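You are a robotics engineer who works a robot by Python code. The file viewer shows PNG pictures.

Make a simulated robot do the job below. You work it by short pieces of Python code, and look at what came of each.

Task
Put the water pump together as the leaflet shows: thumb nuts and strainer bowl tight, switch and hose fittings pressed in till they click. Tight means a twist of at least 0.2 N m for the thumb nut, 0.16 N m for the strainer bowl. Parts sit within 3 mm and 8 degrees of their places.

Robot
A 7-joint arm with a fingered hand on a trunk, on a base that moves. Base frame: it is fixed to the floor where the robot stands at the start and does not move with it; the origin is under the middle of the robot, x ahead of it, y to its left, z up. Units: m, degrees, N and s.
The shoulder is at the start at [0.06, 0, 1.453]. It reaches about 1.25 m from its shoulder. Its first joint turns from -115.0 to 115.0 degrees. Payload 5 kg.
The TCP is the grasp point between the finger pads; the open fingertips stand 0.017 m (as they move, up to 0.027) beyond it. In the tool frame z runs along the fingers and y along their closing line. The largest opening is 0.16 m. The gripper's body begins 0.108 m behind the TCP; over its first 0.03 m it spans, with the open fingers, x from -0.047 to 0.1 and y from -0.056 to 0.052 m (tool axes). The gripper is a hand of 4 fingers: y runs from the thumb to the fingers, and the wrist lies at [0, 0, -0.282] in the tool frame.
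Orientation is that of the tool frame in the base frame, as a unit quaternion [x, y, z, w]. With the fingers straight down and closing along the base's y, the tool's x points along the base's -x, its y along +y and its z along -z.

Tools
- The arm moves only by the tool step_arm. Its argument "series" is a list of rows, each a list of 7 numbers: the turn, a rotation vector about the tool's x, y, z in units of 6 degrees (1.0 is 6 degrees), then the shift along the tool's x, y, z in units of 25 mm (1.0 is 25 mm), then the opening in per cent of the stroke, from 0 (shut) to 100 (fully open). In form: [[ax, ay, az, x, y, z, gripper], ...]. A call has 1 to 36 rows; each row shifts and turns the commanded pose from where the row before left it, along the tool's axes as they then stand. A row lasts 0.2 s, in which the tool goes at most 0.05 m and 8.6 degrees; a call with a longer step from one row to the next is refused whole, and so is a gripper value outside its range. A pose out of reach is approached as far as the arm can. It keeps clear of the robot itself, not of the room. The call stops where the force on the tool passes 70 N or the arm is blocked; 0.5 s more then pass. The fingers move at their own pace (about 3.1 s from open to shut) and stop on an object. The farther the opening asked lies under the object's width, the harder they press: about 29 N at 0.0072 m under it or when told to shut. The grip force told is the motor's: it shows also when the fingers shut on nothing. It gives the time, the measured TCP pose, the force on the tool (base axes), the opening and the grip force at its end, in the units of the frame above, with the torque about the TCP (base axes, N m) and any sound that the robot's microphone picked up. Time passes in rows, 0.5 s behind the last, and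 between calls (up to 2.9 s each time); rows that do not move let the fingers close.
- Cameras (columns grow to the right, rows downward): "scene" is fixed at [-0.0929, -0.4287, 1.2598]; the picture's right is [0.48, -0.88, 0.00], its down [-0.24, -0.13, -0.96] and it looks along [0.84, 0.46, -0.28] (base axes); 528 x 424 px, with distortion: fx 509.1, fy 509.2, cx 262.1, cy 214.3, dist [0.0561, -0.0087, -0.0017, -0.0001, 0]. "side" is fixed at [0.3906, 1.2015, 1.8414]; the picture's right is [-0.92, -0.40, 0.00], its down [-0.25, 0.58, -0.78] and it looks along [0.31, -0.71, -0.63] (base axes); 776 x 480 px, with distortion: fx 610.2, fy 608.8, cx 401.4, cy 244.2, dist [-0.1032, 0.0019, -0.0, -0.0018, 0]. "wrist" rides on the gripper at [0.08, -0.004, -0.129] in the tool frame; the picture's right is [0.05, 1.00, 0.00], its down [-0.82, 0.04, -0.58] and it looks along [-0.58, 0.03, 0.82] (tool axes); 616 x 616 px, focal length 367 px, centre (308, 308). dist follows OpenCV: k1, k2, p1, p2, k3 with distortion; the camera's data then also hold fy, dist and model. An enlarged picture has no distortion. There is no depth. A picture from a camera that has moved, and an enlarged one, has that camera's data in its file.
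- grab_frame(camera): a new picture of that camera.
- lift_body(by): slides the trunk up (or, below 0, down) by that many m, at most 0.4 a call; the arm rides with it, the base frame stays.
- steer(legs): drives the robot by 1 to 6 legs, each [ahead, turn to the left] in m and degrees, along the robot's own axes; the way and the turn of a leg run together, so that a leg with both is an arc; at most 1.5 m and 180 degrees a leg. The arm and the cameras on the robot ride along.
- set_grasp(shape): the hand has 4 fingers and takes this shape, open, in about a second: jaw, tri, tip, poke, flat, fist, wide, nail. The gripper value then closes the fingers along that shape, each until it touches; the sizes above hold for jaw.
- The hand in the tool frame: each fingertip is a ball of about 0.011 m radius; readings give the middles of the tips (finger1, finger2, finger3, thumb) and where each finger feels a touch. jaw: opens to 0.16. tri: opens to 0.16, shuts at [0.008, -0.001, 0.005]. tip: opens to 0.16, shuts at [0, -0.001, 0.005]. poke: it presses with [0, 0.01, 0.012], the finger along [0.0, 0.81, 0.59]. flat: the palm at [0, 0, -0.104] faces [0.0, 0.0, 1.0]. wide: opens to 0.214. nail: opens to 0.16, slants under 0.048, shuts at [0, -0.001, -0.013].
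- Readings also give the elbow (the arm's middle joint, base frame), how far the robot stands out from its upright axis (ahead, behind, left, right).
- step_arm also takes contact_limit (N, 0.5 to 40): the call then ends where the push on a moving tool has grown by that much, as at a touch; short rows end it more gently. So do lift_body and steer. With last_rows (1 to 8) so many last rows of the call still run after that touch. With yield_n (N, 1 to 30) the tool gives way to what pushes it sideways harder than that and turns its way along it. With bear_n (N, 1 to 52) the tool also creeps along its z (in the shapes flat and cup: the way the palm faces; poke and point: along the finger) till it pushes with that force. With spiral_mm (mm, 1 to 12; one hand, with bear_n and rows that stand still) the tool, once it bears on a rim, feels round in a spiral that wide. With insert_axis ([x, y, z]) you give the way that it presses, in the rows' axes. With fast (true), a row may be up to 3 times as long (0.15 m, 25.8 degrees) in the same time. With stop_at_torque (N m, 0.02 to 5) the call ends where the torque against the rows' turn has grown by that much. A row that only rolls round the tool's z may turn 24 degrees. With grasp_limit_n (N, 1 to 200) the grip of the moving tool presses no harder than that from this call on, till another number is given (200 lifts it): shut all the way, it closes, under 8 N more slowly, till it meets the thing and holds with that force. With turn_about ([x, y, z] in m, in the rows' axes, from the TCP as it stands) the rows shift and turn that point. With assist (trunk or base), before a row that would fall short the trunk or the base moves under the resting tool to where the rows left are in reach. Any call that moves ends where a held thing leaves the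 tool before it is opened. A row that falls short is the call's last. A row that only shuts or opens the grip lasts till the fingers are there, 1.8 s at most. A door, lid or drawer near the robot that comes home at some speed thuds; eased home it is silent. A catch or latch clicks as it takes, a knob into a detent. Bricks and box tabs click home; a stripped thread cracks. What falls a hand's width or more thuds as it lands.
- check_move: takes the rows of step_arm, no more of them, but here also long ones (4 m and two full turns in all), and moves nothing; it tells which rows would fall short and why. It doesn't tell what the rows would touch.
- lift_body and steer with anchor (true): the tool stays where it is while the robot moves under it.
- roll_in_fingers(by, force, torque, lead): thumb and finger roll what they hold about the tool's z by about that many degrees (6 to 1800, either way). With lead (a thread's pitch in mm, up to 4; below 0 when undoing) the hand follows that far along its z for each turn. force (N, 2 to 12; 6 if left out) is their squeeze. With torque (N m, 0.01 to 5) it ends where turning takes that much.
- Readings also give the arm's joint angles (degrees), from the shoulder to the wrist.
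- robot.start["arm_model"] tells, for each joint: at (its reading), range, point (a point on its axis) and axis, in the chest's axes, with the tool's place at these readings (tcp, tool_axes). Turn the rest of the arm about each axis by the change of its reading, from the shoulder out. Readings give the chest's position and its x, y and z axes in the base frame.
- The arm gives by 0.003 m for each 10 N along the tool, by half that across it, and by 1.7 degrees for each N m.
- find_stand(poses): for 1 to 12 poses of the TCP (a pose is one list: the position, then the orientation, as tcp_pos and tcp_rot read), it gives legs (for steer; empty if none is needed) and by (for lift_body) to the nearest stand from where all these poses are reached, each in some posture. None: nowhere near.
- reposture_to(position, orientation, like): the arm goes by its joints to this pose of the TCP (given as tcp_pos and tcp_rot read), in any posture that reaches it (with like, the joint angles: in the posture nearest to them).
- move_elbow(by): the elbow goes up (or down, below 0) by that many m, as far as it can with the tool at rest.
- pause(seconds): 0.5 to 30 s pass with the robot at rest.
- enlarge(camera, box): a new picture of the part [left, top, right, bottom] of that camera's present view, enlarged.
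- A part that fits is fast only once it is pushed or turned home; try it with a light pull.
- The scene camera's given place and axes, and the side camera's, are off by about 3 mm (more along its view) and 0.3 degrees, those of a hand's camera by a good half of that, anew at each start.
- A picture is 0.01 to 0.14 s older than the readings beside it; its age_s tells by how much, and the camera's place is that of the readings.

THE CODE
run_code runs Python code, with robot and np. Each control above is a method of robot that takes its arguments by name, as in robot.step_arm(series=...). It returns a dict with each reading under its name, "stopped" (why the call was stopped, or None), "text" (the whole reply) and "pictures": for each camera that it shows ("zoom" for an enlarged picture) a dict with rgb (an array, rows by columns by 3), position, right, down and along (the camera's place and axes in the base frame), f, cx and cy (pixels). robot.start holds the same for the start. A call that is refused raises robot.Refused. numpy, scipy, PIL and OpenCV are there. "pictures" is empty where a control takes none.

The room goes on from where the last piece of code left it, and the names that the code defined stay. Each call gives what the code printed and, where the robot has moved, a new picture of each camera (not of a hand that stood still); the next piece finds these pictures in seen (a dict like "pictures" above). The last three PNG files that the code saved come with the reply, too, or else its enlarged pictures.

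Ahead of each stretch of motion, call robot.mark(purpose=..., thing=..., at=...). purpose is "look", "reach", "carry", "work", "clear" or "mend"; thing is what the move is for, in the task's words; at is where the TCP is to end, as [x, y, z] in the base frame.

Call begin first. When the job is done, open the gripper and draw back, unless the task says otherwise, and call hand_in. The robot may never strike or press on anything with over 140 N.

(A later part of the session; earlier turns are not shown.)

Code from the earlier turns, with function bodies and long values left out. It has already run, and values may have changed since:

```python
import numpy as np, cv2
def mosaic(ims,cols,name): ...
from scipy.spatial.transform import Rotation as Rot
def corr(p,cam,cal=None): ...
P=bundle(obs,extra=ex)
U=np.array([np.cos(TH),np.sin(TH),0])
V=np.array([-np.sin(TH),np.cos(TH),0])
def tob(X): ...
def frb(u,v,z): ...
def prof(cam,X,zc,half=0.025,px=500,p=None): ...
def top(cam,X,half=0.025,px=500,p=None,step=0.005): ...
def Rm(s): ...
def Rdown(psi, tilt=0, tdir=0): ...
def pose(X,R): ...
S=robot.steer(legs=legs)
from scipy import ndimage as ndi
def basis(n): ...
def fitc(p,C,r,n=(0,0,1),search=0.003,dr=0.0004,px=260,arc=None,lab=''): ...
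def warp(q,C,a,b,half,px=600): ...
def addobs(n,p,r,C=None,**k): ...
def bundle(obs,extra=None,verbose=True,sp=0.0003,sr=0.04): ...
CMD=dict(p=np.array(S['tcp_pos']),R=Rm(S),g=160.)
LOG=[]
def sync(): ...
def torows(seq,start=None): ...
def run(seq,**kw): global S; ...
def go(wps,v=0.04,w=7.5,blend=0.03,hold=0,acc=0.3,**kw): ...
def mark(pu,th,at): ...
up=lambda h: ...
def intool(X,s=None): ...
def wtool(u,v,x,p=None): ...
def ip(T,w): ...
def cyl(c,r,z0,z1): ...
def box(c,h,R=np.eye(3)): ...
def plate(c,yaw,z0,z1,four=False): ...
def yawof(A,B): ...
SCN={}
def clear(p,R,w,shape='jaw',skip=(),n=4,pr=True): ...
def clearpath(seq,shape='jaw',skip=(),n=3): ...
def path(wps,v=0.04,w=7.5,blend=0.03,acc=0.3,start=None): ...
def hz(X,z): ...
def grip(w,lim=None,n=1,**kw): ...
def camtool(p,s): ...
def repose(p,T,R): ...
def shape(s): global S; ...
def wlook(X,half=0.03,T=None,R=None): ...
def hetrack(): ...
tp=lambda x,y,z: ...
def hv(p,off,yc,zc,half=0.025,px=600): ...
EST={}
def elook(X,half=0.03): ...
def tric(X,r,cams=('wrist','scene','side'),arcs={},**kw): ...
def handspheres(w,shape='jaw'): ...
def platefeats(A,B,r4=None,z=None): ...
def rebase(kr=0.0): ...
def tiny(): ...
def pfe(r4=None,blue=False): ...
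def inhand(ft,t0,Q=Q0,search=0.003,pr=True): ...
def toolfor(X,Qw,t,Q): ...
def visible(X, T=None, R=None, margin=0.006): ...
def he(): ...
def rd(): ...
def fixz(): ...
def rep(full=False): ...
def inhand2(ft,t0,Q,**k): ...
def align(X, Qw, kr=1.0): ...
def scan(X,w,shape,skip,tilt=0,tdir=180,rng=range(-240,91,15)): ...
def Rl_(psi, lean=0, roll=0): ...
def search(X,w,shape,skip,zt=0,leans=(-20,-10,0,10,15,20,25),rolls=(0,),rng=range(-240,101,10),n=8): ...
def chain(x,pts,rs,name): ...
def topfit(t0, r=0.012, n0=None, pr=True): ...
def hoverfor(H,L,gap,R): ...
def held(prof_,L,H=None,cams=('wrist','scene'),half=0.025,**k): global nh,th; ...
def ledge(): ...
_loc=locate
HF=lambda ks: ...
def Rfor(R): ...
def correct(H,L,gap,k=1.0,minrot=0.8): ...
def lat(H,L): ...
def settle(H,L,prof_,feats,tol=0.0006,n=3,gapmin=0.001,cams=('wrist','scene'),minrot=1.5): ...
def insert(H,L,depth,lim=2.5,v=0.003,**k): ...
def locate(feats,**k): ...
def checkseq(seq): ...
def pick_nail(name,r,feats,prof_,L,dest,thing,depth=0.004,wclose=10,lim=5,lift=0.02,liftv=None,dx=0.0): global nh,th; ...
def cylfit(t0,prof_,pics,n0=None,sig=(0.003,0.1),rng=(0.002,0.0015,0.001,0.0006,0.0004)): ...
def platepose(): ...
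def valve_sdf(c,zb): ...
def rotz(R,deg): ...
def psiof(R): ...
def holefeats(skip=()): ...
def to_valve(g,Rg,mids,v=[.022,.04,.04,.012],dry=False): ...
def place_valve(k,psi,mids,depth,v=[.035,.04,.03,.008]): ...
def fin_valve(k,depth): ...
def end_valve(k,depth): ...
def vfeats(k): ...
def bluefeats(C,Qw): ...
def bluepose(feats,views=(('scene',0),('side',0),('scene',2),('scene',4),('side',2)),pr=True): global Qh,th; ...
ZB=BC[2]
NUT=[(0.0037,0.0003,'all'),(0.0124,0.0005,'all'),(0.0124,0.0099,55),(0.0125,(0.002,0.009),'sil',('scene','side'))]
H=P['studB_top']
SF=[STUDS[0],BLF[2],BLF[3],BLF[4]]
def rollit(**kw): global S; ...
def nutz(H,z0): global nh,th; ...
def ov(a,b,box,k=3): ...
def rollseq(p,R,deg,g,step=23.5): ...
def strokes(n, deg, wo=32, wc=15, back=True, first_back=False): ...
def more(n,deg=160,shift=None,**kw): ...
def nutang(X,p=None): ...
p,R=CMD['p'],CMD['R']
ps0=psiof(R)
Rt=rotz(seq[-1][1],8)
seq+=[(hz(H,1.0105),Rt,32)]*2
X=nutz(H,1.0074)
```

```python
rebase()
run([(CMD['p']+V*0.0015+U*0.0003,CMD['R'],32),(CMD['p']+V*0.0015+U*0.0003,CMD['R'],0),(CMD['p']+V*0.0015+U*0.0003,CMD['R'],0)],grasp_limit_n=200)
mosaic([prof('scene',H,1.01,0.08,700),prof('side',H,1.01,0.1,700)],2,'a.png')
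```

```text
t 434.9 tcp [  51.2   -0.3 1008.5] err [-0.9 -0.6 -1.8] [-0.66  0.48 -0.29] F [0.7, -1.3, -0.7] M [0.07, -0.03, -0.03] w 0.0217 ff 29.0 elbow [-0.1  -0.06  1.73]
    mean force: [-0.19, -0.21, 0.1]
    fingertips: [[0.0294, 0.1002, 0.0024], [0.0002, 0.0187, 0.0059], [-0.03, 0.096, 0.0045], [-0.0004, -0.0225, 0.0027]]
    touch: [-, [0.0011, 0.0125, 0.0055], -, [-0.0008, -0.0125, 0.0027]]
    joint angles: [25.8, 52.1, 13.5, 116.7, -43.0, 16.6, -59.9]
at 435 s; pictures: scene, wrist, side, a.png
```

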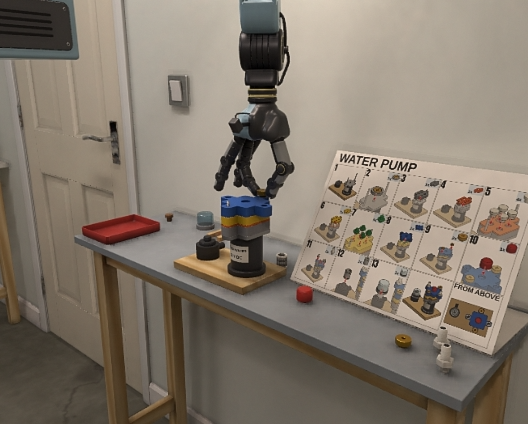

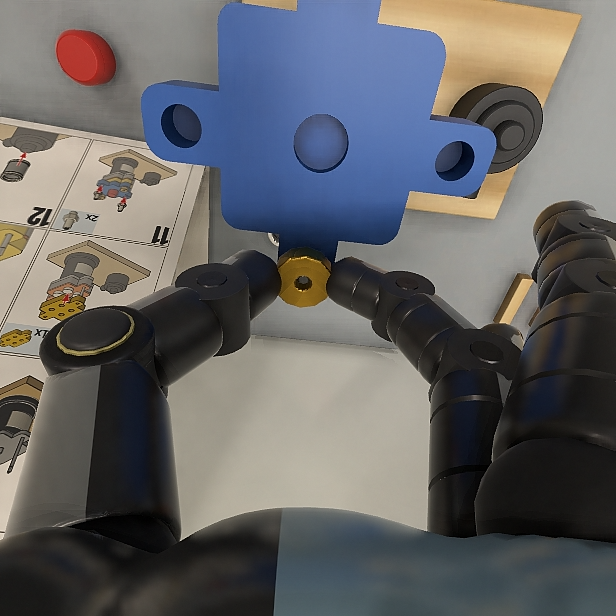

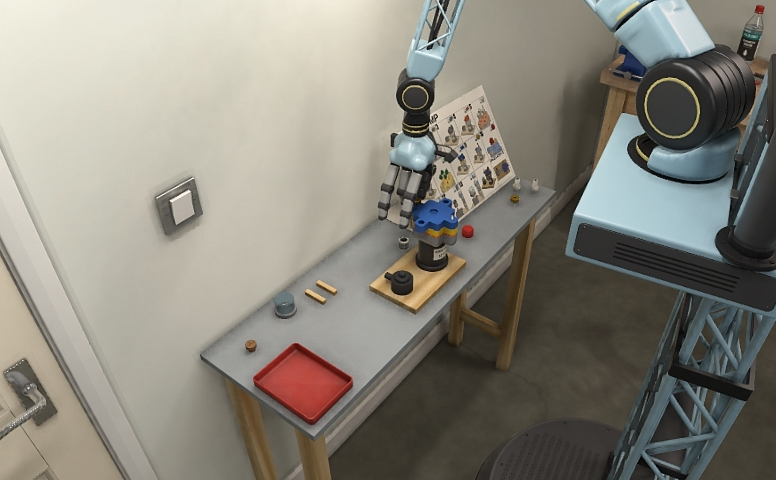

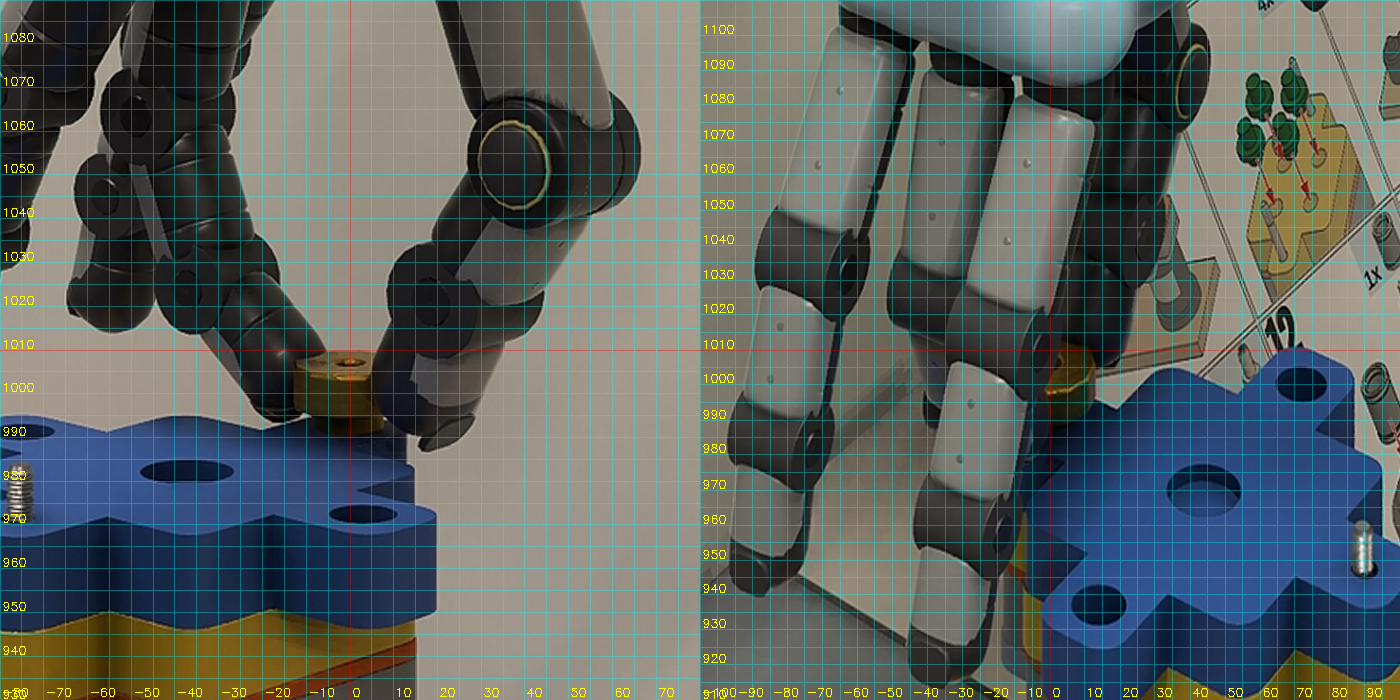

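```python
def tighten(deg,tq,step=2.5):
    ps=psiof(CMD['R']);r0=psiof(Rm(S));R0=CMD['R']
    run(rollseq(CMD['p'],CMD['R'],deg,CMD['g'],step),stop_at_torque=tq)
    if S['stopped']: CMD['R']=rotz(R0,psiof(Rm(S))-r0)
    print('psi',round(r0,1),'->',round(psiof(Rm(S)),1))
tighten(27.5,0.27)
locate(SF);nutang(hz(H,1.0074));mosaic([EST['nim']],1,'a.png')
```

```text
t 437.8 tcp [  51.5    1.1 1009.4] err [-0.6  0.8 -0.9] [-0.66  0.4   0.03] F [0.6, -0.5, -0.3] M [-0.04, 0.03, 0.14] w 0.0198 ff 28.6 elbow [-0.09 -0.03  1.73]
    fingertips: [[0.0294, 0.1002, 0.0024], [0.0007, 0.0164, 0.0044], [-0.0297, 0.0948, 0.0038], [0.0002, -0.0198, 0.0022]]
    touch: [-, [0.0, 0.0111, 0.0049], -, [-0.0001, -0.0142, 0.0037]]
    joint angles: [22.0, 51.5, 8.8, 116.7, -31.5, 14.5, -42.8]
psi 4.2 -> -23.0
EST [  51.96    0.94 1010.53] -cmd [-0.14  0.62  0.25] -read [ 0.4 -0.2  1.1] rot-cmd [-0.63  0.38  0.07] res 0.02 r [10.3, 7.4, 7.3]
vertices at 10.0 flats (psi) at 25.0
at 438 s; pictures: scene, wrist, side, a.png
```

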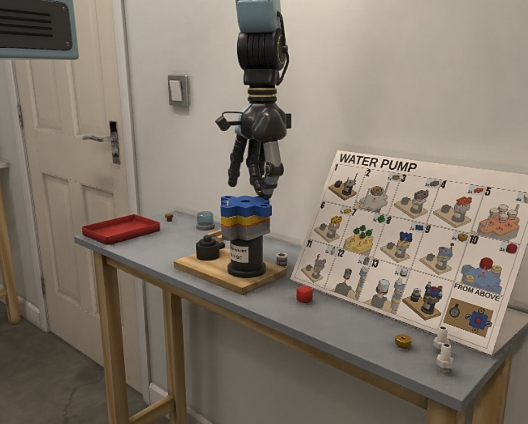

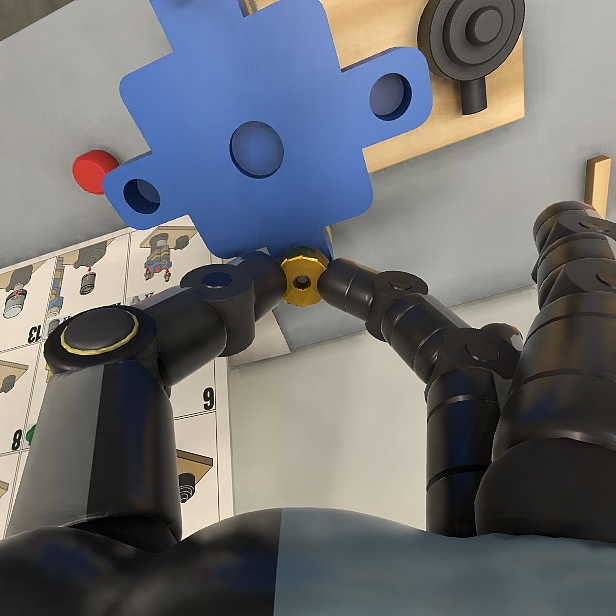

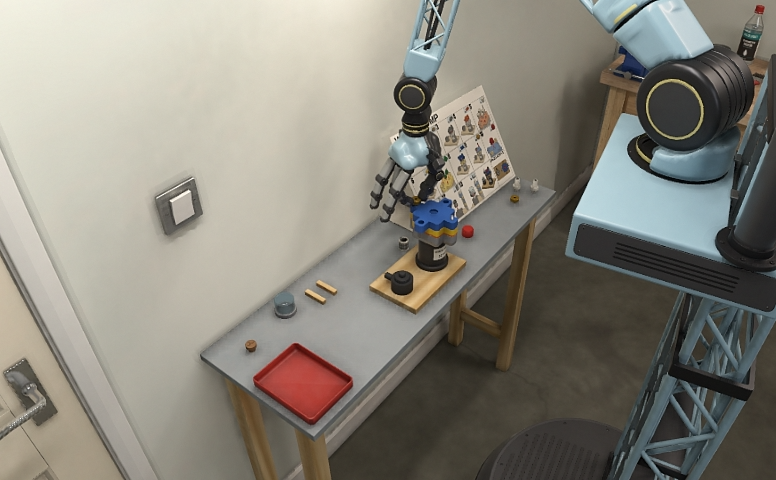

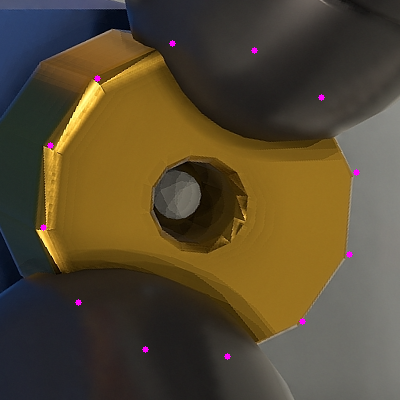

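```python
def tq(n=3):
    global S
    o=[]
    for i in range(n):
        S=robot.pause(seconds=0.5);o.append(S['ft_torque'][2])
    print('Mz',o,'tips',S['fingertips'][1],S['fingertips'][3],'w',S['grip_width']);return float(np.mean(o))
m=tq(2)
tighten(24,max(0.27-m,0.08),step=3)
locate(SF);nutang(hz(H,1.0074));mosaic([EST['nim'],prof('scene',H,1.003,0.035,400)],2,'a.png')
```

```text
Mz [0.11, 0.02] tips [0.0, 0.0165, 0.0051] [0.0002, -0.0198, 0.0022] w 0.0192
t 440.9 tcp [  52.4    1.7 1016.3] err [0.3 1.4 6. ] [-0.56  0.53  0.24] F [1.3, -0.1, 13.7] M [-0.21, 0.27, 0.12] w 0.0177 ff 27.0 elbow [-0.09 -0.01  1.74]
    fingertips: [[0.0303, 0.0984, 0.0037], [0.0004, 0.0125, 0.0035], [-0.0297, 0.0948, 0.0038], [0.0003, -0.0136, -0.0001]]
    touch: [-, [-0.002, 0.0101, 0.0133], -, [0.0011, -0.0158, 0.0111]]
    joint angles: [19.1, 50.7, 5.8, 116.5, -20.7, 14.3, -28.7]
psi -23.0 -> -46.8
EST [  51.98    2.16 1017.17] -cmd [-0.44  0.43  0.87] -read [-0.4  0.4  0.9] rot-cmd [-0.75  0.57  0.06] res 0.67 r [2.0, 10.3, 7.4, 7.3]
vertices at 23.0 flats (psi) at 8.0
at 443 s; pictures: scene, wrist, side, a.png
```

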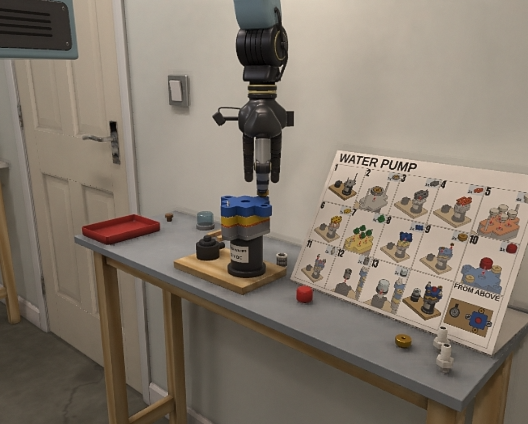

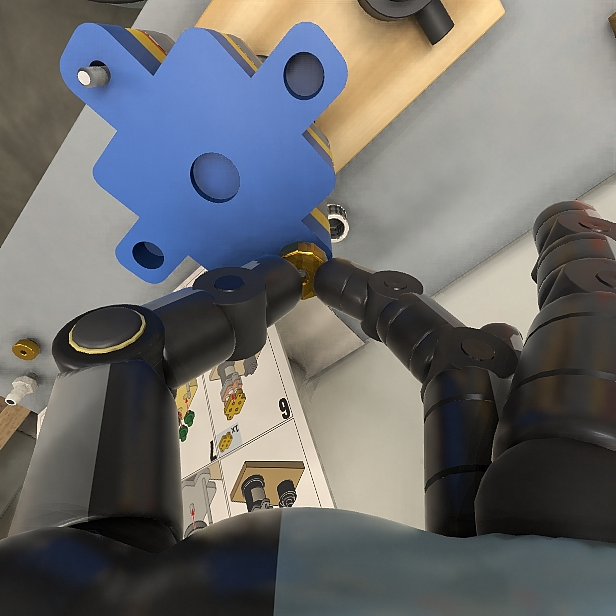

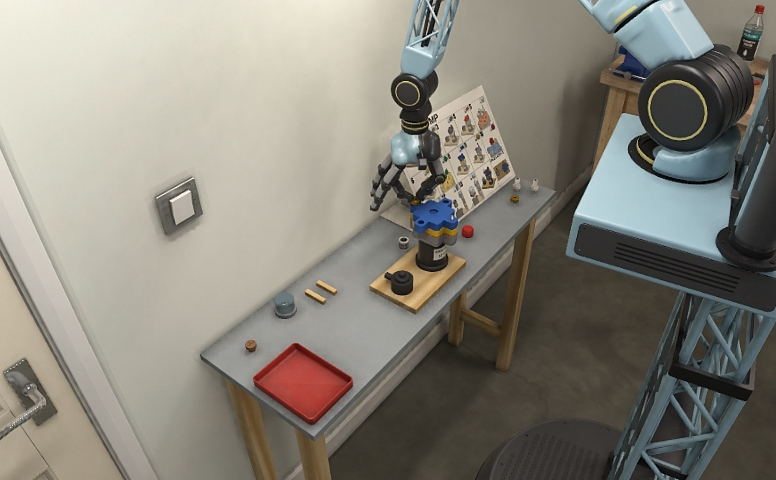

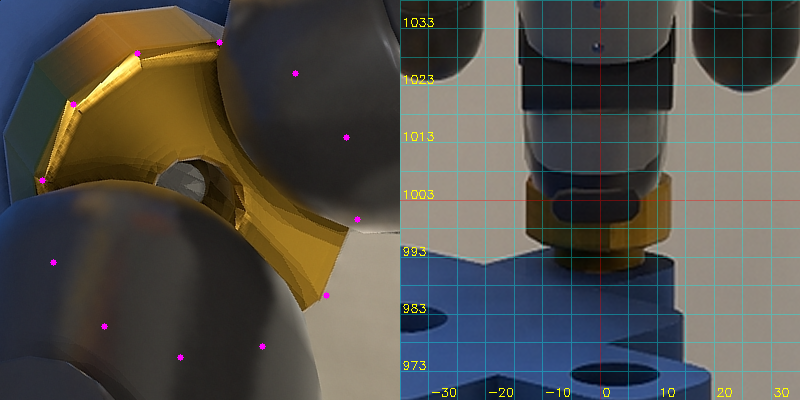

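```python
m=tq(1);print(S['force'])
tighten(44,0.24,step=4)
locate(SF[1:]);nutang(hz(H,1.0074));mosaic([EST['nim'],prof('scene',H,1.003,0.035,400)],2,'a.png')
```

```text
Mz [0.07] tips [-0.0001, 0.0137, 0.0045] [-0.0001, -0.0131, -0.0012] w 0.0175
[2.6, -0.1, 15.6]
t 447.9 tcp [  54.2    0.1 1018.5] err [ 2.1 -0.2  8.2] [-0.41  0.77  5.99] F [1.9, 0.1, 1.2] M [0.02, 0.13, 0.0] w 0.0163 ff 29.3 elbow [-0.09  0.01  1.74]
    fingertips: [[0.0303, 0.0984, 0.0037], [0.0002, 0.0131, 0.0058], [-0.0297, 0.0948, 0.0038], [0.0007, -0.0139, 0.0006]]
    touch: [-, [-0.0012, 0.0107, 0.0157], -, [0.0009, -0.015, 0.0124]]
    joint angles: [14.8, 50.3, 0.4, 116.4, -3.3, 14.2, -6.4]
    stopped in row 11: the torque grew by the amount asked; the commanded pose is now the measured one
psi -46.9 -> -85.0
EST [  53.94    1.38 1018.46] -cmd [-0.22  1.29 -0.04] -read [-0.2  1.3 -0. ] rot-cmd [-0.44  0.78  0.08] res 0.02 r [10.4, 7.4]
vertices at 19.5 flats (psi) at 4.5
at 448 s; pictures: scene, wrist, side, a.png
```

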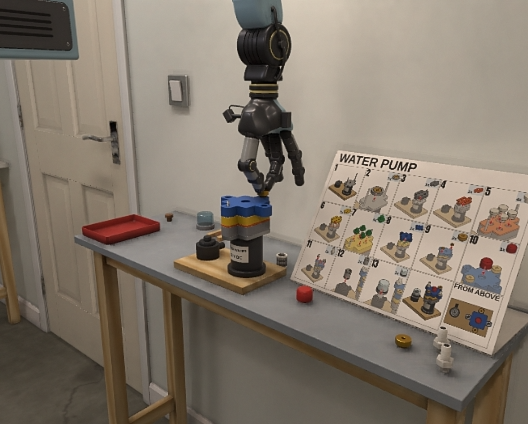

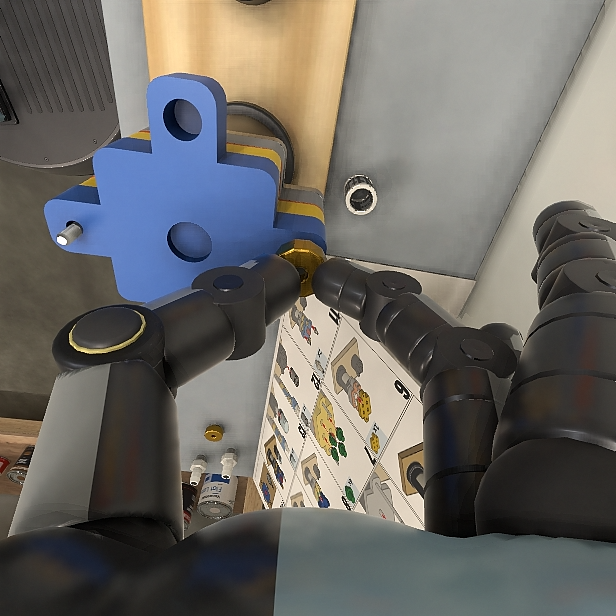

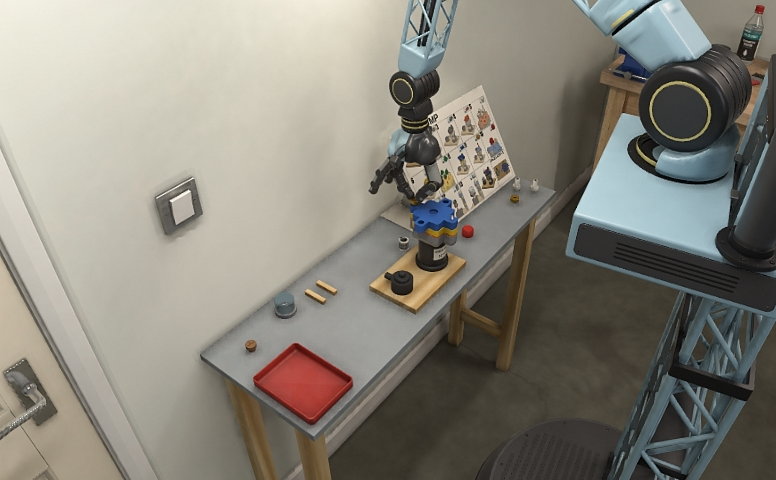

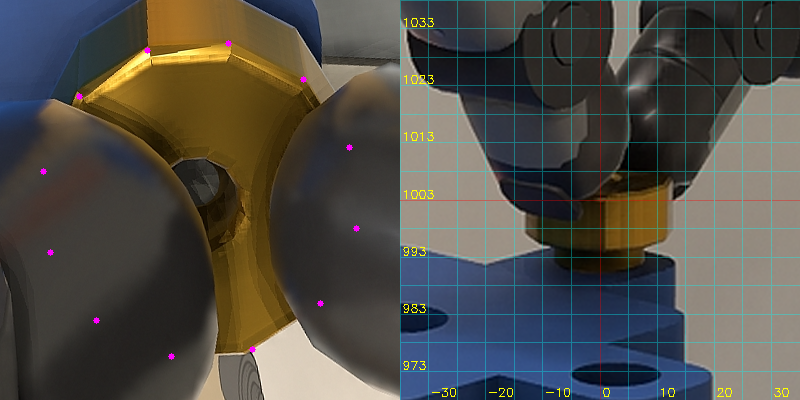

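```python
CMD['p']=EST['T'].copy();CMD['R']=Rm(S)
mark('clear','thumb nut',hz(H,1.05))
grip(30,200,n=1)
SCN['nutB']=cyl(tob(H),.0127,ZB,1.0075)
G2=P['nut2']-up(0.004)
for psi in np.arange(21.3-270,72,30):
    print(round(psi,1),clear(G2,Rdown(psi),34,'nail',skip=('nut2',),n=3))
print([ (l['grip_width'],l['finger_force'],l['fingertips'][1],l['fingertips'][3],l.get('touch')) for l in LOG if l['shape']=='nail' and l['finger_force']>3][:2])
```

```text
t 449.2 tcp [  54.2   -0.1 1017.3] err [ 0.3 -1.5 -1.2] [ 0.16  0.03 -0.  ] F [0.6, 0.6, -0.7] M [0.0, 0.01, 0.02] w 0.0308 ff 0.0 elbow [-0.09  0.02  1.74]
    mean force: [1.24, -0.16, 0.99]
    fingertips: [[0.0294, 0.1231, -0.0126], [0.0001, 0.0261, 0.0059], [-0.0297, 0.1248, -0.0149], [0.0002, -0.029, 0.0037]]
    joint angles: [14.8, 50.4, 0.4, 116.4, -3.2, 13.9, -6.4]
-248.7 [(1.6, 'table', 'sq2'), (13.0, 'leaflet', 'th_1'), (17.3, 'leafbase', 'th_1')]
-218.7 [(-11.3, 'fit2', 'sq1'), (-1.3, 'table', 'sq2'), (27.7, 'leafbase', 'th_1')]
-188.7 [(-4.7, 'fit2', 'sq1'), (-1.3, 'table', 'sq2'), (7.1, 'fit1', 'f2_1')]
-158.7 [(-18.2, 'fit1', 'f2_1'), (-10.5, 'leaflet', 'sq2'), (-4.3, 'leafbase', 'sq2')]
-128.7 [(-14.2, 'leaflet', 'f1_1'), (-4.3, 'leafbase', 'sq2'), (-1.3, 'table', 'sq2')]
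-98.7 [(-12.1, 'leaflet', 'sq1'), (-4.3, 'leafbase', 'sq2'), (-1.3, 'table', 'sq2')]
-68.7 [(-13.9, 'leaflet', 'sq1'), (-4.3, 'leafbase', 'sq2'), (-1.3, 'table', 'sq2')]
-38.7 [(-13.6, 'leaflet', 'f3_2'), (-4.3, 'leafbase', 'sq2'), (-1.3, 'table', 'sq2')]
-8.7 [(-2.3, 'fit2', 'th_1'), (-1.3, 'table', 'sq2'), (5.9, 'fit1', 'th_2')]
21.3 [(-20.9, 'fit1', 'th_1'), (-1.3, 'table', 'sq2'), (24.1, 'fit2', 'th_1')]
51.3 [(-1.3, 'table', 'sq2'), (1.1, 'fit1', 'th_1'), (18.2, 'leaflet', 'th_1')]
[(0.0396, 5.2, [0.0001, 0.0296, -0.0114], [0.0001, -0.0316, -0.0141], [None, [0.0027, 0.0229, -0.0089], [-0.0292, 0.1154, 0.0012], [0.0001, -0.0219, -0.009]]), (0.0366, 7.8, [0.0003, 0.0296, -0.0119], [0.0004, -0.0307, -0.014], [None, [0.0054, 0.0235, -0.0019], None, [-0.0041, -0.0226, -0.0022]])]
at 449 s; pictures: scene, wrist, side
```

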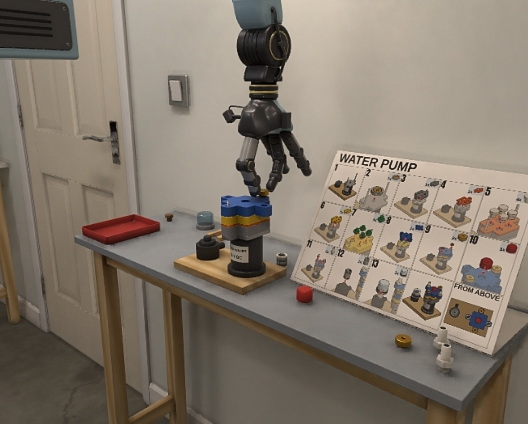

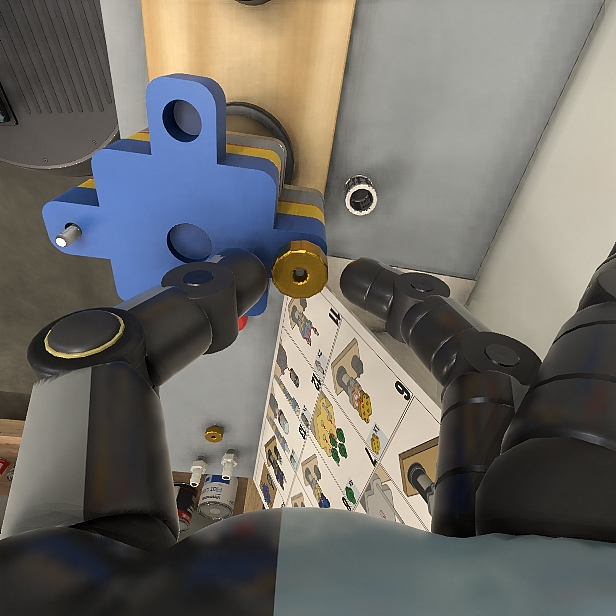

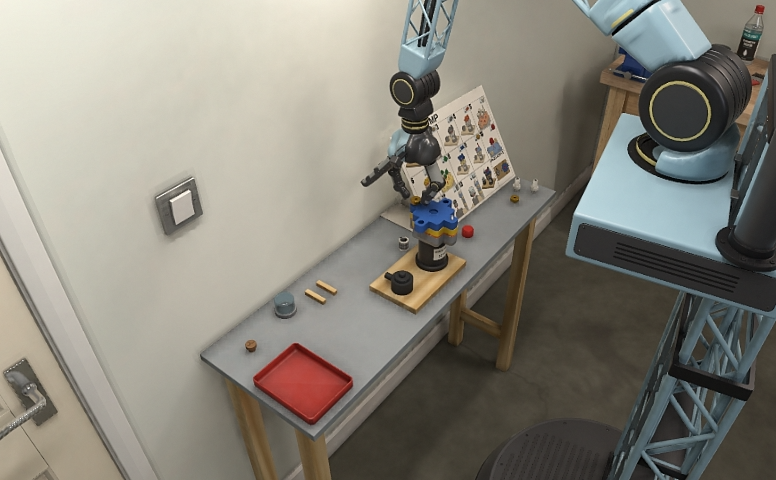

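```python
HA=P['studA_top']
CMD['R']=Rot.from_matrix([Rm(S),Rdown(-85)]).mean().as_matrix()
for top_ in (90,120,150,175):
    seq=[(hz(H,1.05),Rdown(-85),30),(hz(HA,1.05),Rdown(0),30),(hz(HA,1.008),Rdown(0),30)]+[(hz(HA,1.008),Rdown(a),30) for a in np.arange(15,top_+1,15)]
    print(top_,end=' ');checkseq(seq)
for psi in (55,60,65,70,75,81.3,90):
    print(psi,clear(G2,Rdown(psi),33,'nail',skip=('nut2','table'),n=3))
for psi in (-15,-12,-8.7,-5,0):
    print(psi,clear(G2,Rdown(psi),33,'nail',skip=('nut2','table'),n=3),clear(hz(G2,0.8393),Rdown(psi),32,'tip',skip=('nut2','table'),n=2))
seq=[(hz(H,1.05),Rdown(-85),30),(frb(-0.04,-0.2,1.05),Rdown(0),30),(hz(G2,0.93),Rdown(81.3),30),(G2,Rdown(81.3),30)];checkseq(seq)
for psi in range(-60,181,15): print(psi,clear(hz(HA,1.004),Rdown(psi),14,'nail',skip=('studA',),n=2))
```

```text
90 every row is in reach
120 every row is in reach
150 every row is in reach
175 every row is in reach
55 [(4.4, 'fit1', 'th_2'), (16.8, 'leaflet', 'th_1'), (20.8, 'leafbase', 'th_1')]
60 [(8.7, 'fit1', 'th_2'), (14.8, 'leaflet', 'th_1'), (19.3, 'leafbase', 'th_1')]
65 [(12.8, 'fit1', 'th_2'), (13.1, 'leaflet', 'th_1'), (18.2, 'leafbase', 'th_1')]
70 [(11.7, 'leaflet', 'th_1'), (16.6, 'fit1', 'th_2'), (17.3, 'leafbase', 'th_1')]
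75 [(10.6, 'leaflet', 'th_1'), (16.7, 'leafbase', 'th_1'), (20.1, 'fit1', 'th_2')]
81.3 [(9.8, 'leaflet', 'th_1'), (16.2, 'leafbase', 'th_1'), (24.0, 'fit1', 'th_2')]
90 [(9.5, 'leaflet', 'th_1'), (15.9, 'leafbase', 'th_1'), (28.6, 'fit1', 'th_2')]
-15 [(-3.7, 'fit2', 'th_1'), (0.9, 'leafbase', 'sq2'), (4.2, 'leaflet', 'sq2')] [(9.0, 'fit2', 'th_1'), (10.6, 'fit1', 'th_1')]
-12 [(-3.2, 'fit2', 'th_1'), (5.2, 'leafbase', 'sq2'), (8.7, 'fit1', 'th_2')] [(8.5, 'fit1', 'th_1'), (9.3, 'fit2', 'th_1')]
-8.7 [(-2.1, 'fit2', 'th_1'), (5.9, 'fit1', 'th_2'), (10.2, 'leafbase', 'sq2')] [(6.1, 'fit1', 'th_1'), (10.0, 'fit2', 'th_1')]
-5 [(-0.1, 'fit2', 'th_1'), (2.7, 'fit1', 'th_1'), (16.3, 'leafbase', 'sq2')] [(3.5, 'fit1', 'th_1'), (11.1, 'fit2', 'th_1')]
0 [(-2.2, 'fit1', 'th_1'), (3.4, 'fit2', 'th_1'), (24.8, 'leafbase', 'sq2')] [(0.2, 'fit1', 'th_1'), (13.2, 'fit2', 'th_1')]
every row is in reach
-60 [(0.1, 'nutB', 'sq2'), (5.3, 'bluep', 'sq2')]
-45 [(6.1, 'bluep', 'sq2'), (23.2, 'stack', 'sq2')]
-30 [(6.8, 'bluep', 'sq2'), (33.8, 'stack', 'f2_2')]
-15 [(13.5, 'bluep', 'f2_2'), (33.9, 'stack', 'f2_2')]
0 [(13.6, 'bluep', 'f2_2'), (34.0, 'stack', 'f2_2')]
15 [(13.5, 'bluep', 'f2_2'), (33.9, 'stack', 'f2_2')]
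30 [(13.3, 'bluep', 'f2_2'), (33.8, 'stack', 'f2_2')]
45 [(13.3, 'bluep', 'th_2'), (33.8, 'stack', 'th_2')]
60 [(13.3, 'bluep', 'th_2'), (33.8, 'stack', 'th_2')]
75 [(13.3, 'bluep', 'th_2'), (33.8, 'stack', 'th_2')]
90 [(13.3, 'bluep', 'th_2'), (33.8, 'stack', 'th_2')]
105 [(13.3, 'bluep', 'th_2'), (33.8, 'stack', 'th_2')]
120 [(13.3, 'bluep', 'th_2'), (33.8, 'stack', 'th_2')]
135 [(13.3, 'bluep', 'th_2'), (33.8, 'stack', 'th_2')]
150 [(13.3, 'bluep', 'f2_2'), (33.8, 'stack', 'f2_2')]
165 [(13.5, 'bluep', 'f2_2'), (33.9, 'stack', 'f2_2')]
180 [(13.6, 'bluep', 'f2_2'), (34.0, 'stack', 'f2_2')]
at 452 s; pictures: scene, wrist, side
```

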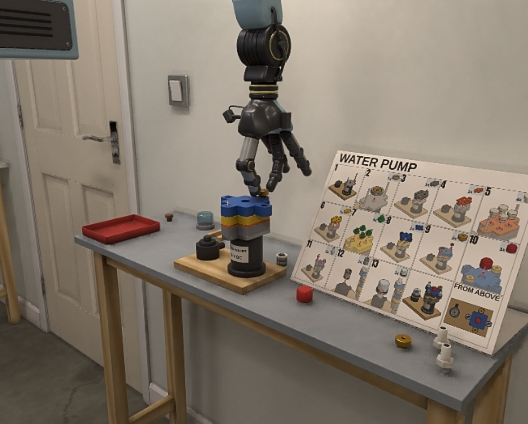

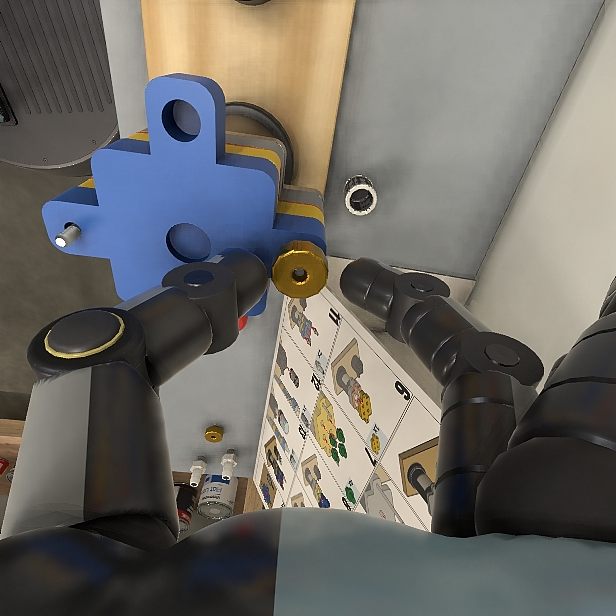

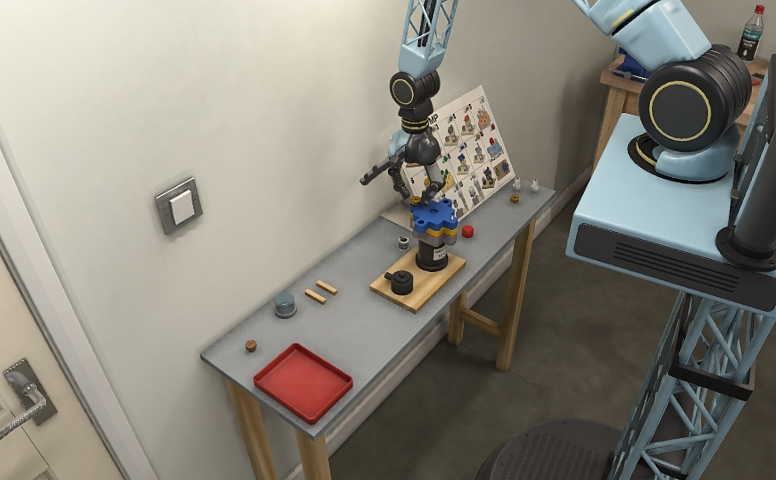

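```python
R2=Rdown(81.3);G2=P['nut2']-up(0.004)+R2[:,1]*0.001
Wm=hz(G2,0.95)-U*0.035
wps=[(hz(CMD['p'],1.048),None,None),(frb(-0.02,-0.10,1.055),Rdown(-25)),(frb(-0.06,-0.27,1.0),Rdown(45)),(Wm,R2)]
seq=path(wps,v=[.02,.04,.04,.035],w=8.4,blend=0.02);c=clearpath(seq[1:],'tip',n=3);c2=clear(Wm,R2,160,'nail');print(len(seq),c,c2)
assert c[0][0]>2.5 and c2[0][0]>15
mark('reach','thumb nut',G2);run(seq)
shape('nail')
seq=path([(hz(G2,0.89)-U*0.012,R2,33),(G2+up(0.017),R2)],v=[.006,.007],blend=0.004)
print(clearpath([(p,R,max(33,160-50*0.2*i)) for i,(p,R,g) in enumerate(seq)],'nail',skip=('nut2',)))
run(seq)
keep=CMD['p'];CMD['p']=rd();T,R=_loc([(P['nut2'],.0037)]);CMD['p']=keep
mosaic([top('wrist',P['nut2'],0.02,px=500,p=elook(P['nut2'],0.03)),prof('scene',P['nut2'],0.845,0.05)],2,'a.png')
```

```text
25 [(11.2, 'nutB', 'nail', 0), (20.4, 'bluep', 'nail', 0), (21.4, 'studB', 'th_2', 0)] [(52.7, 'leaflet', 'nail'), (79.3, 'fit1', 'th_2'), (107.7, 'nut2', 'th_2'), (110.0, 'fit2', 'th_2')]
t 457.6 tcp [ -65.9 -382.8  950.8] err [-1.2 -0.6  0.8] [-0.01  0.32 -0.13] F [0.3, 0.3, 0.0] M [-0.01, 0.0, -0.06] w 0.0309 ff 0.1 elbow [-0.31 -0.38  1.62]
    fingertips: [[0.0296, 0.125, -0.015], [0.0001, 0.0261, 0.0059], [-0.0297, 0.1248, -0.0149], [-0.0005, -0.0287, 0.004]]
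    joint angles: [79.2, 65.9, 30.9, 105.5, -68.6, 30.6, -161.2]
t 458.5 tcp [ -65.6 -382.6  950.9] err [-0.9 -0.5  0.9] [-0.09  0.24 -0.23] F [-0.3, 0.0, -0.2] M [-0.03, 0.01, -0.02] w 0.1597 ff 0.0 elbow [-0.31 -0.38  1.62]
    fingertips: [[0.0296, 0.125, -0.015], [0.0, 0.0889, 0.0071], [-0.0297, 0.1248, -0.0149], [-0.0003, -0.0873, 0.0052]]
    joint angles: [79.2, 65.8, 30.8, 105.6, -68.6, 30.5, -161.0]
[(19.1, 'leaflet', 'th_1', 19), (23.1, 'table', 'sq2', 19), (23.9, 'fit1', 'th_2', 19)]
t 463.1 tcp [ -32.4 -382.9  847.4] err [-2.7 -0.7  0.2] [ 0.07  0.25 -0.23] F [0.8, -0.6, -1.0] M [-0.02, 0.03, -0.02] w 0.0316 ff 0.1 elbow [-0.26 -0.39  1.53]
    fingertips: [[0.0298, 0.1217, -0.0121], [0.0002, 0.0271, -0.0106], [-0.0297, 0.1248, -0.0149], [0.0001, -0.0288, -0.0136]]
    joint angles: [73.8, 77.1, 27.4, 94.6, -71.4, 28.6, -159.3]
EST [ -30.06 -382.31  847.8 ] -cmd [2.37 0.59 0.4 ] -read [2.4 0.6 0.4] rot-cmd [ 0.01  0.27 -0.25] res 0.01 r [3.3]
at 463 s; pictures: scene, wrist, side, a.png
```

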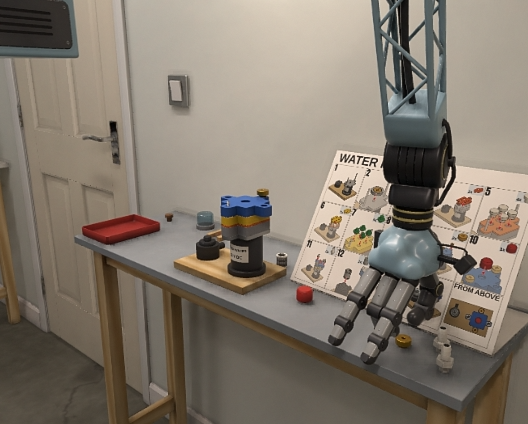

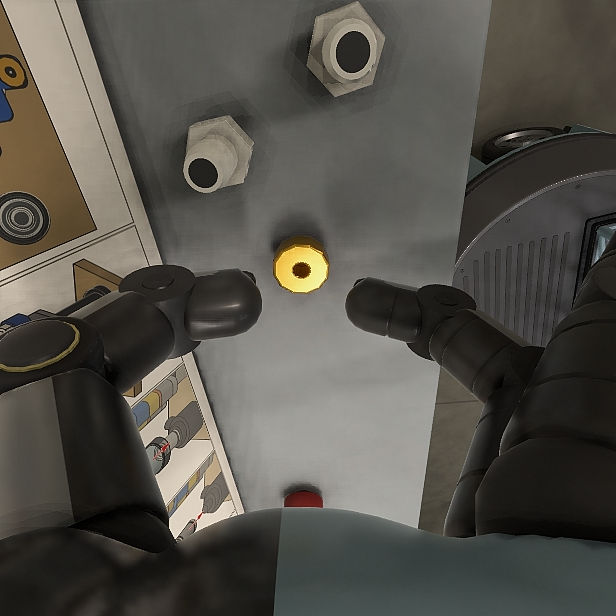

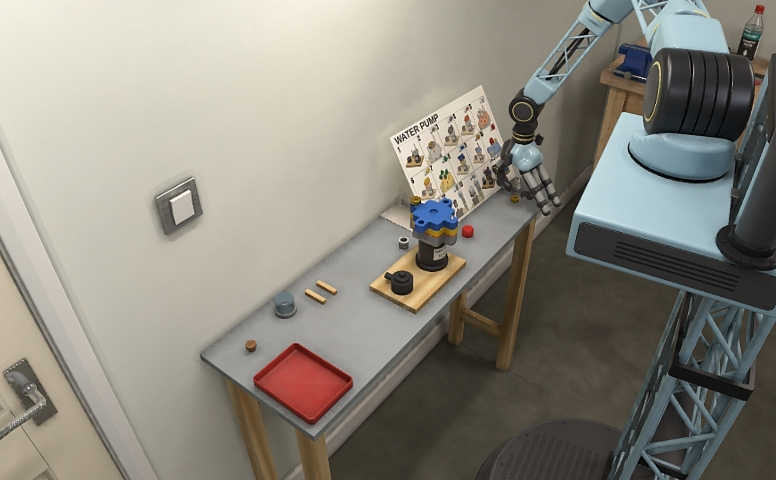

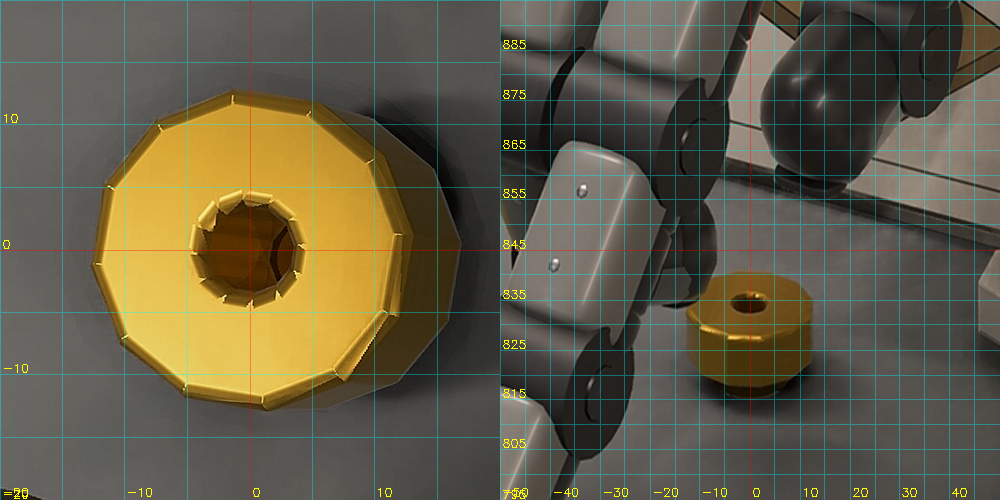

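```python
NF=[(P['nut2'],.0035),(P['fit1'],.0045),(P['fit2'],.0045)]
keep=CMD['p'];CMD['p']=rd();T,R=_loc(NF);CMD['p']=keep
ims=[]
for k in('fit1','fit2'):
    ims+=[top('wrist',hz(P[k],0.8397),0.018,px=450,p=elook(hz(P[k],0.85),0.03)),prof('scene',P[k],0.842,0.028,450)]
ims+=[prof('scene',P['red'],0.834,0.022,450),prof('side',P['red'],0.834,0.022,450)]
mosaic(ims,3,'a.png')
```

```text
EST [ -30.24 -382.17  847.7 ] -cmd [2.19 0.74 0.3 ] -read [2.2 0.7 0.3] rot-cmd [ 0.02  0.23 -0.38] res 0.14 r [3.3, 4.5, 4.5]
at 468 s; pictures: a.png
```

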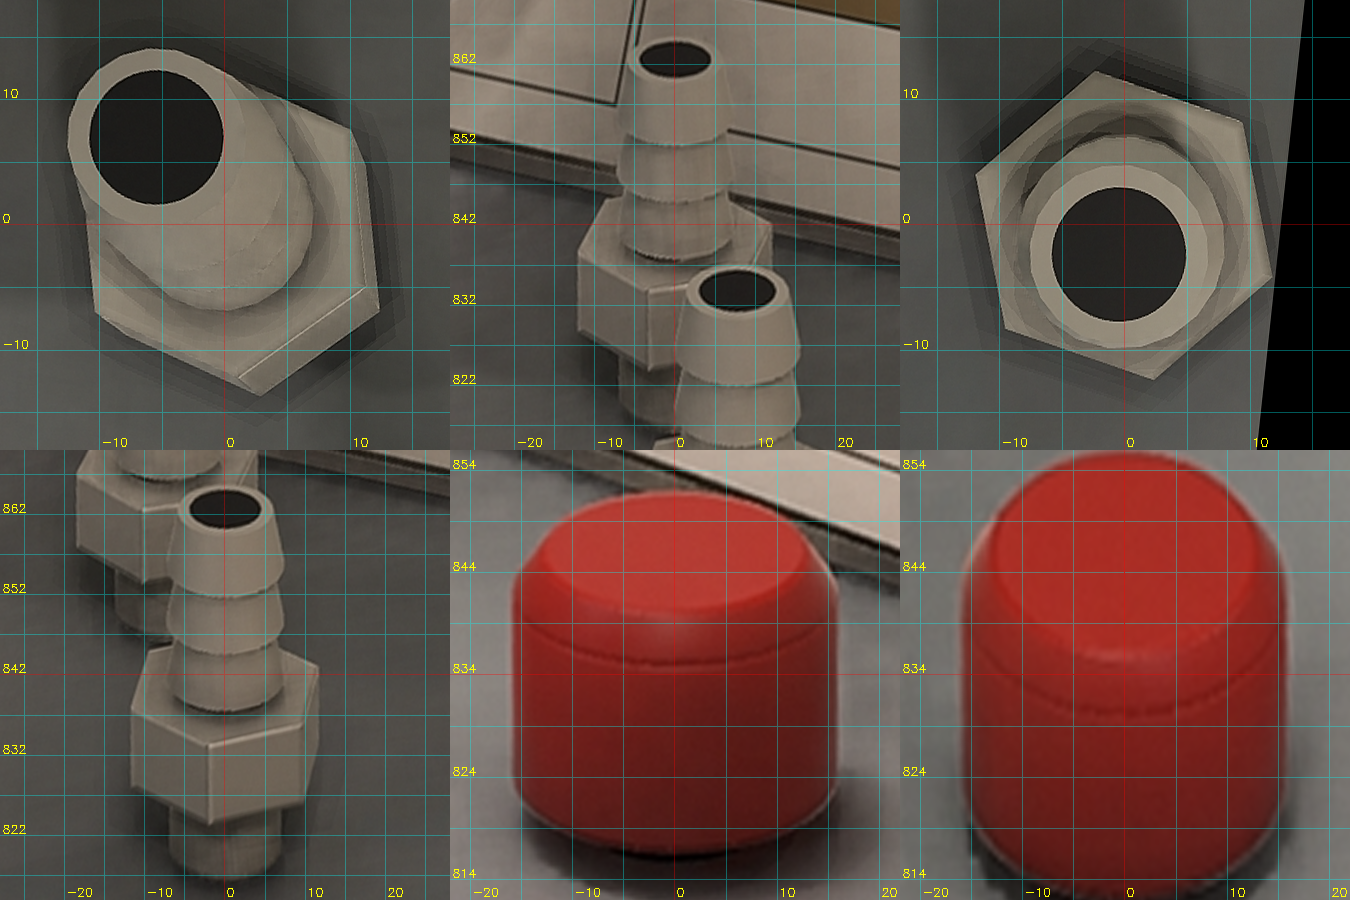

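```python
ok=pick_nail('nut2',.0035,NF,NUT,0.015,HA,'thumb nut',depth=0.0042,wclose=8,lim=6,liftv=up(0.035)-U*0.005)
print(ok);mosaic(EST['cims'],1,'a.png')
```

```text
t 471.8 tcp [ -31.2 -382.9  830.7] err [-1.5 -0.8  0.7] [ 0.07  0.25 -0.23] F [-0.6, 0.7, 0.6] M [0.0, 0.01, 0.01] w 0.0316 ff 0.1 elbow [-0.26 -0.39  1.52]
    fingertips: [[0.0298, 0.1217, -0.0121], [0.0002, 0.0271, -0.0106], [-0.0297, 0.1248, -0.0149], [0.0001, -0.0288, -0.0136]]
    joint angles: [73.2, 78.8, 26.8, 93.1, -71.7, 28.1, -159.3]
EST [ -29.49 -382.82  830.9 ] -cmd [ 0.22 -0.66  0.9 ] -read [1.7 0.1 0.2] rot-cmd [ 0.04  0.27 -0.34] res 0.18 r [3.3, 4.5, 4.5]
  off [ 0.62 -0.32 -0.9 ]
t 474.9 tcp [ -31.1 -383.3  831.2] err [-1.6 -0.5  0.3] [-0.09  0.24 -0.23] F [-0.6, 1.0, 5.9] M [-0.02, 0.0, 0.01] w 0.0175 ff 6.1 elbow [-0.26 -0.39  1.52]
    mean force: [-0.36, 0.13, 1.22]
    fingertips: [[0.0298, 0.0927, 0.0038], [-0.0005, 0.018, -0.0124], [-0.0303, 0.0975, 0.0041], [-0.0001, -0.0245, -0.0147]]
    touch: [-, [-0.0013, 0.011, -0.0014], -, [0.0004, -0.0153, -0.0014]]
    joint angles: [73.2, 78.7, 26.7, 93.1, -71.7, 28.0, -159.3]
t 476.2 tcp [ -34.4 -382.4  865.2] err [ 0.1  0.5 -0.7] [-0.09  0.24 -0.23] F [-1.0, -0.5, -0.2] M [0.0, 0.0, 0.0] w 0.0166 ff 5.8 elbow [-0.27 -0.38  1.55]
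    fingertips: [[0.0298, 0.0927, 0.0038], [-0.0005, 0.018, -0.0124], [-0.0298, 0.0956, 0.0057], [-0.0001, -0.0245, -0.0147]]
    touch: [-, [-0.0006, 0.0121, -0.0024], -, [0.0012, -0.0149, -0.0024]]
    joint angles: [74.0, 75.1, 27.4, 96.4, -70.6, 28.5, -159.4]
held [ 0.17 -2.17 -5.04] tilt u,v [1.5 1.3]
True
at 476 s; pictures: scene, wrist, side, a.png
```

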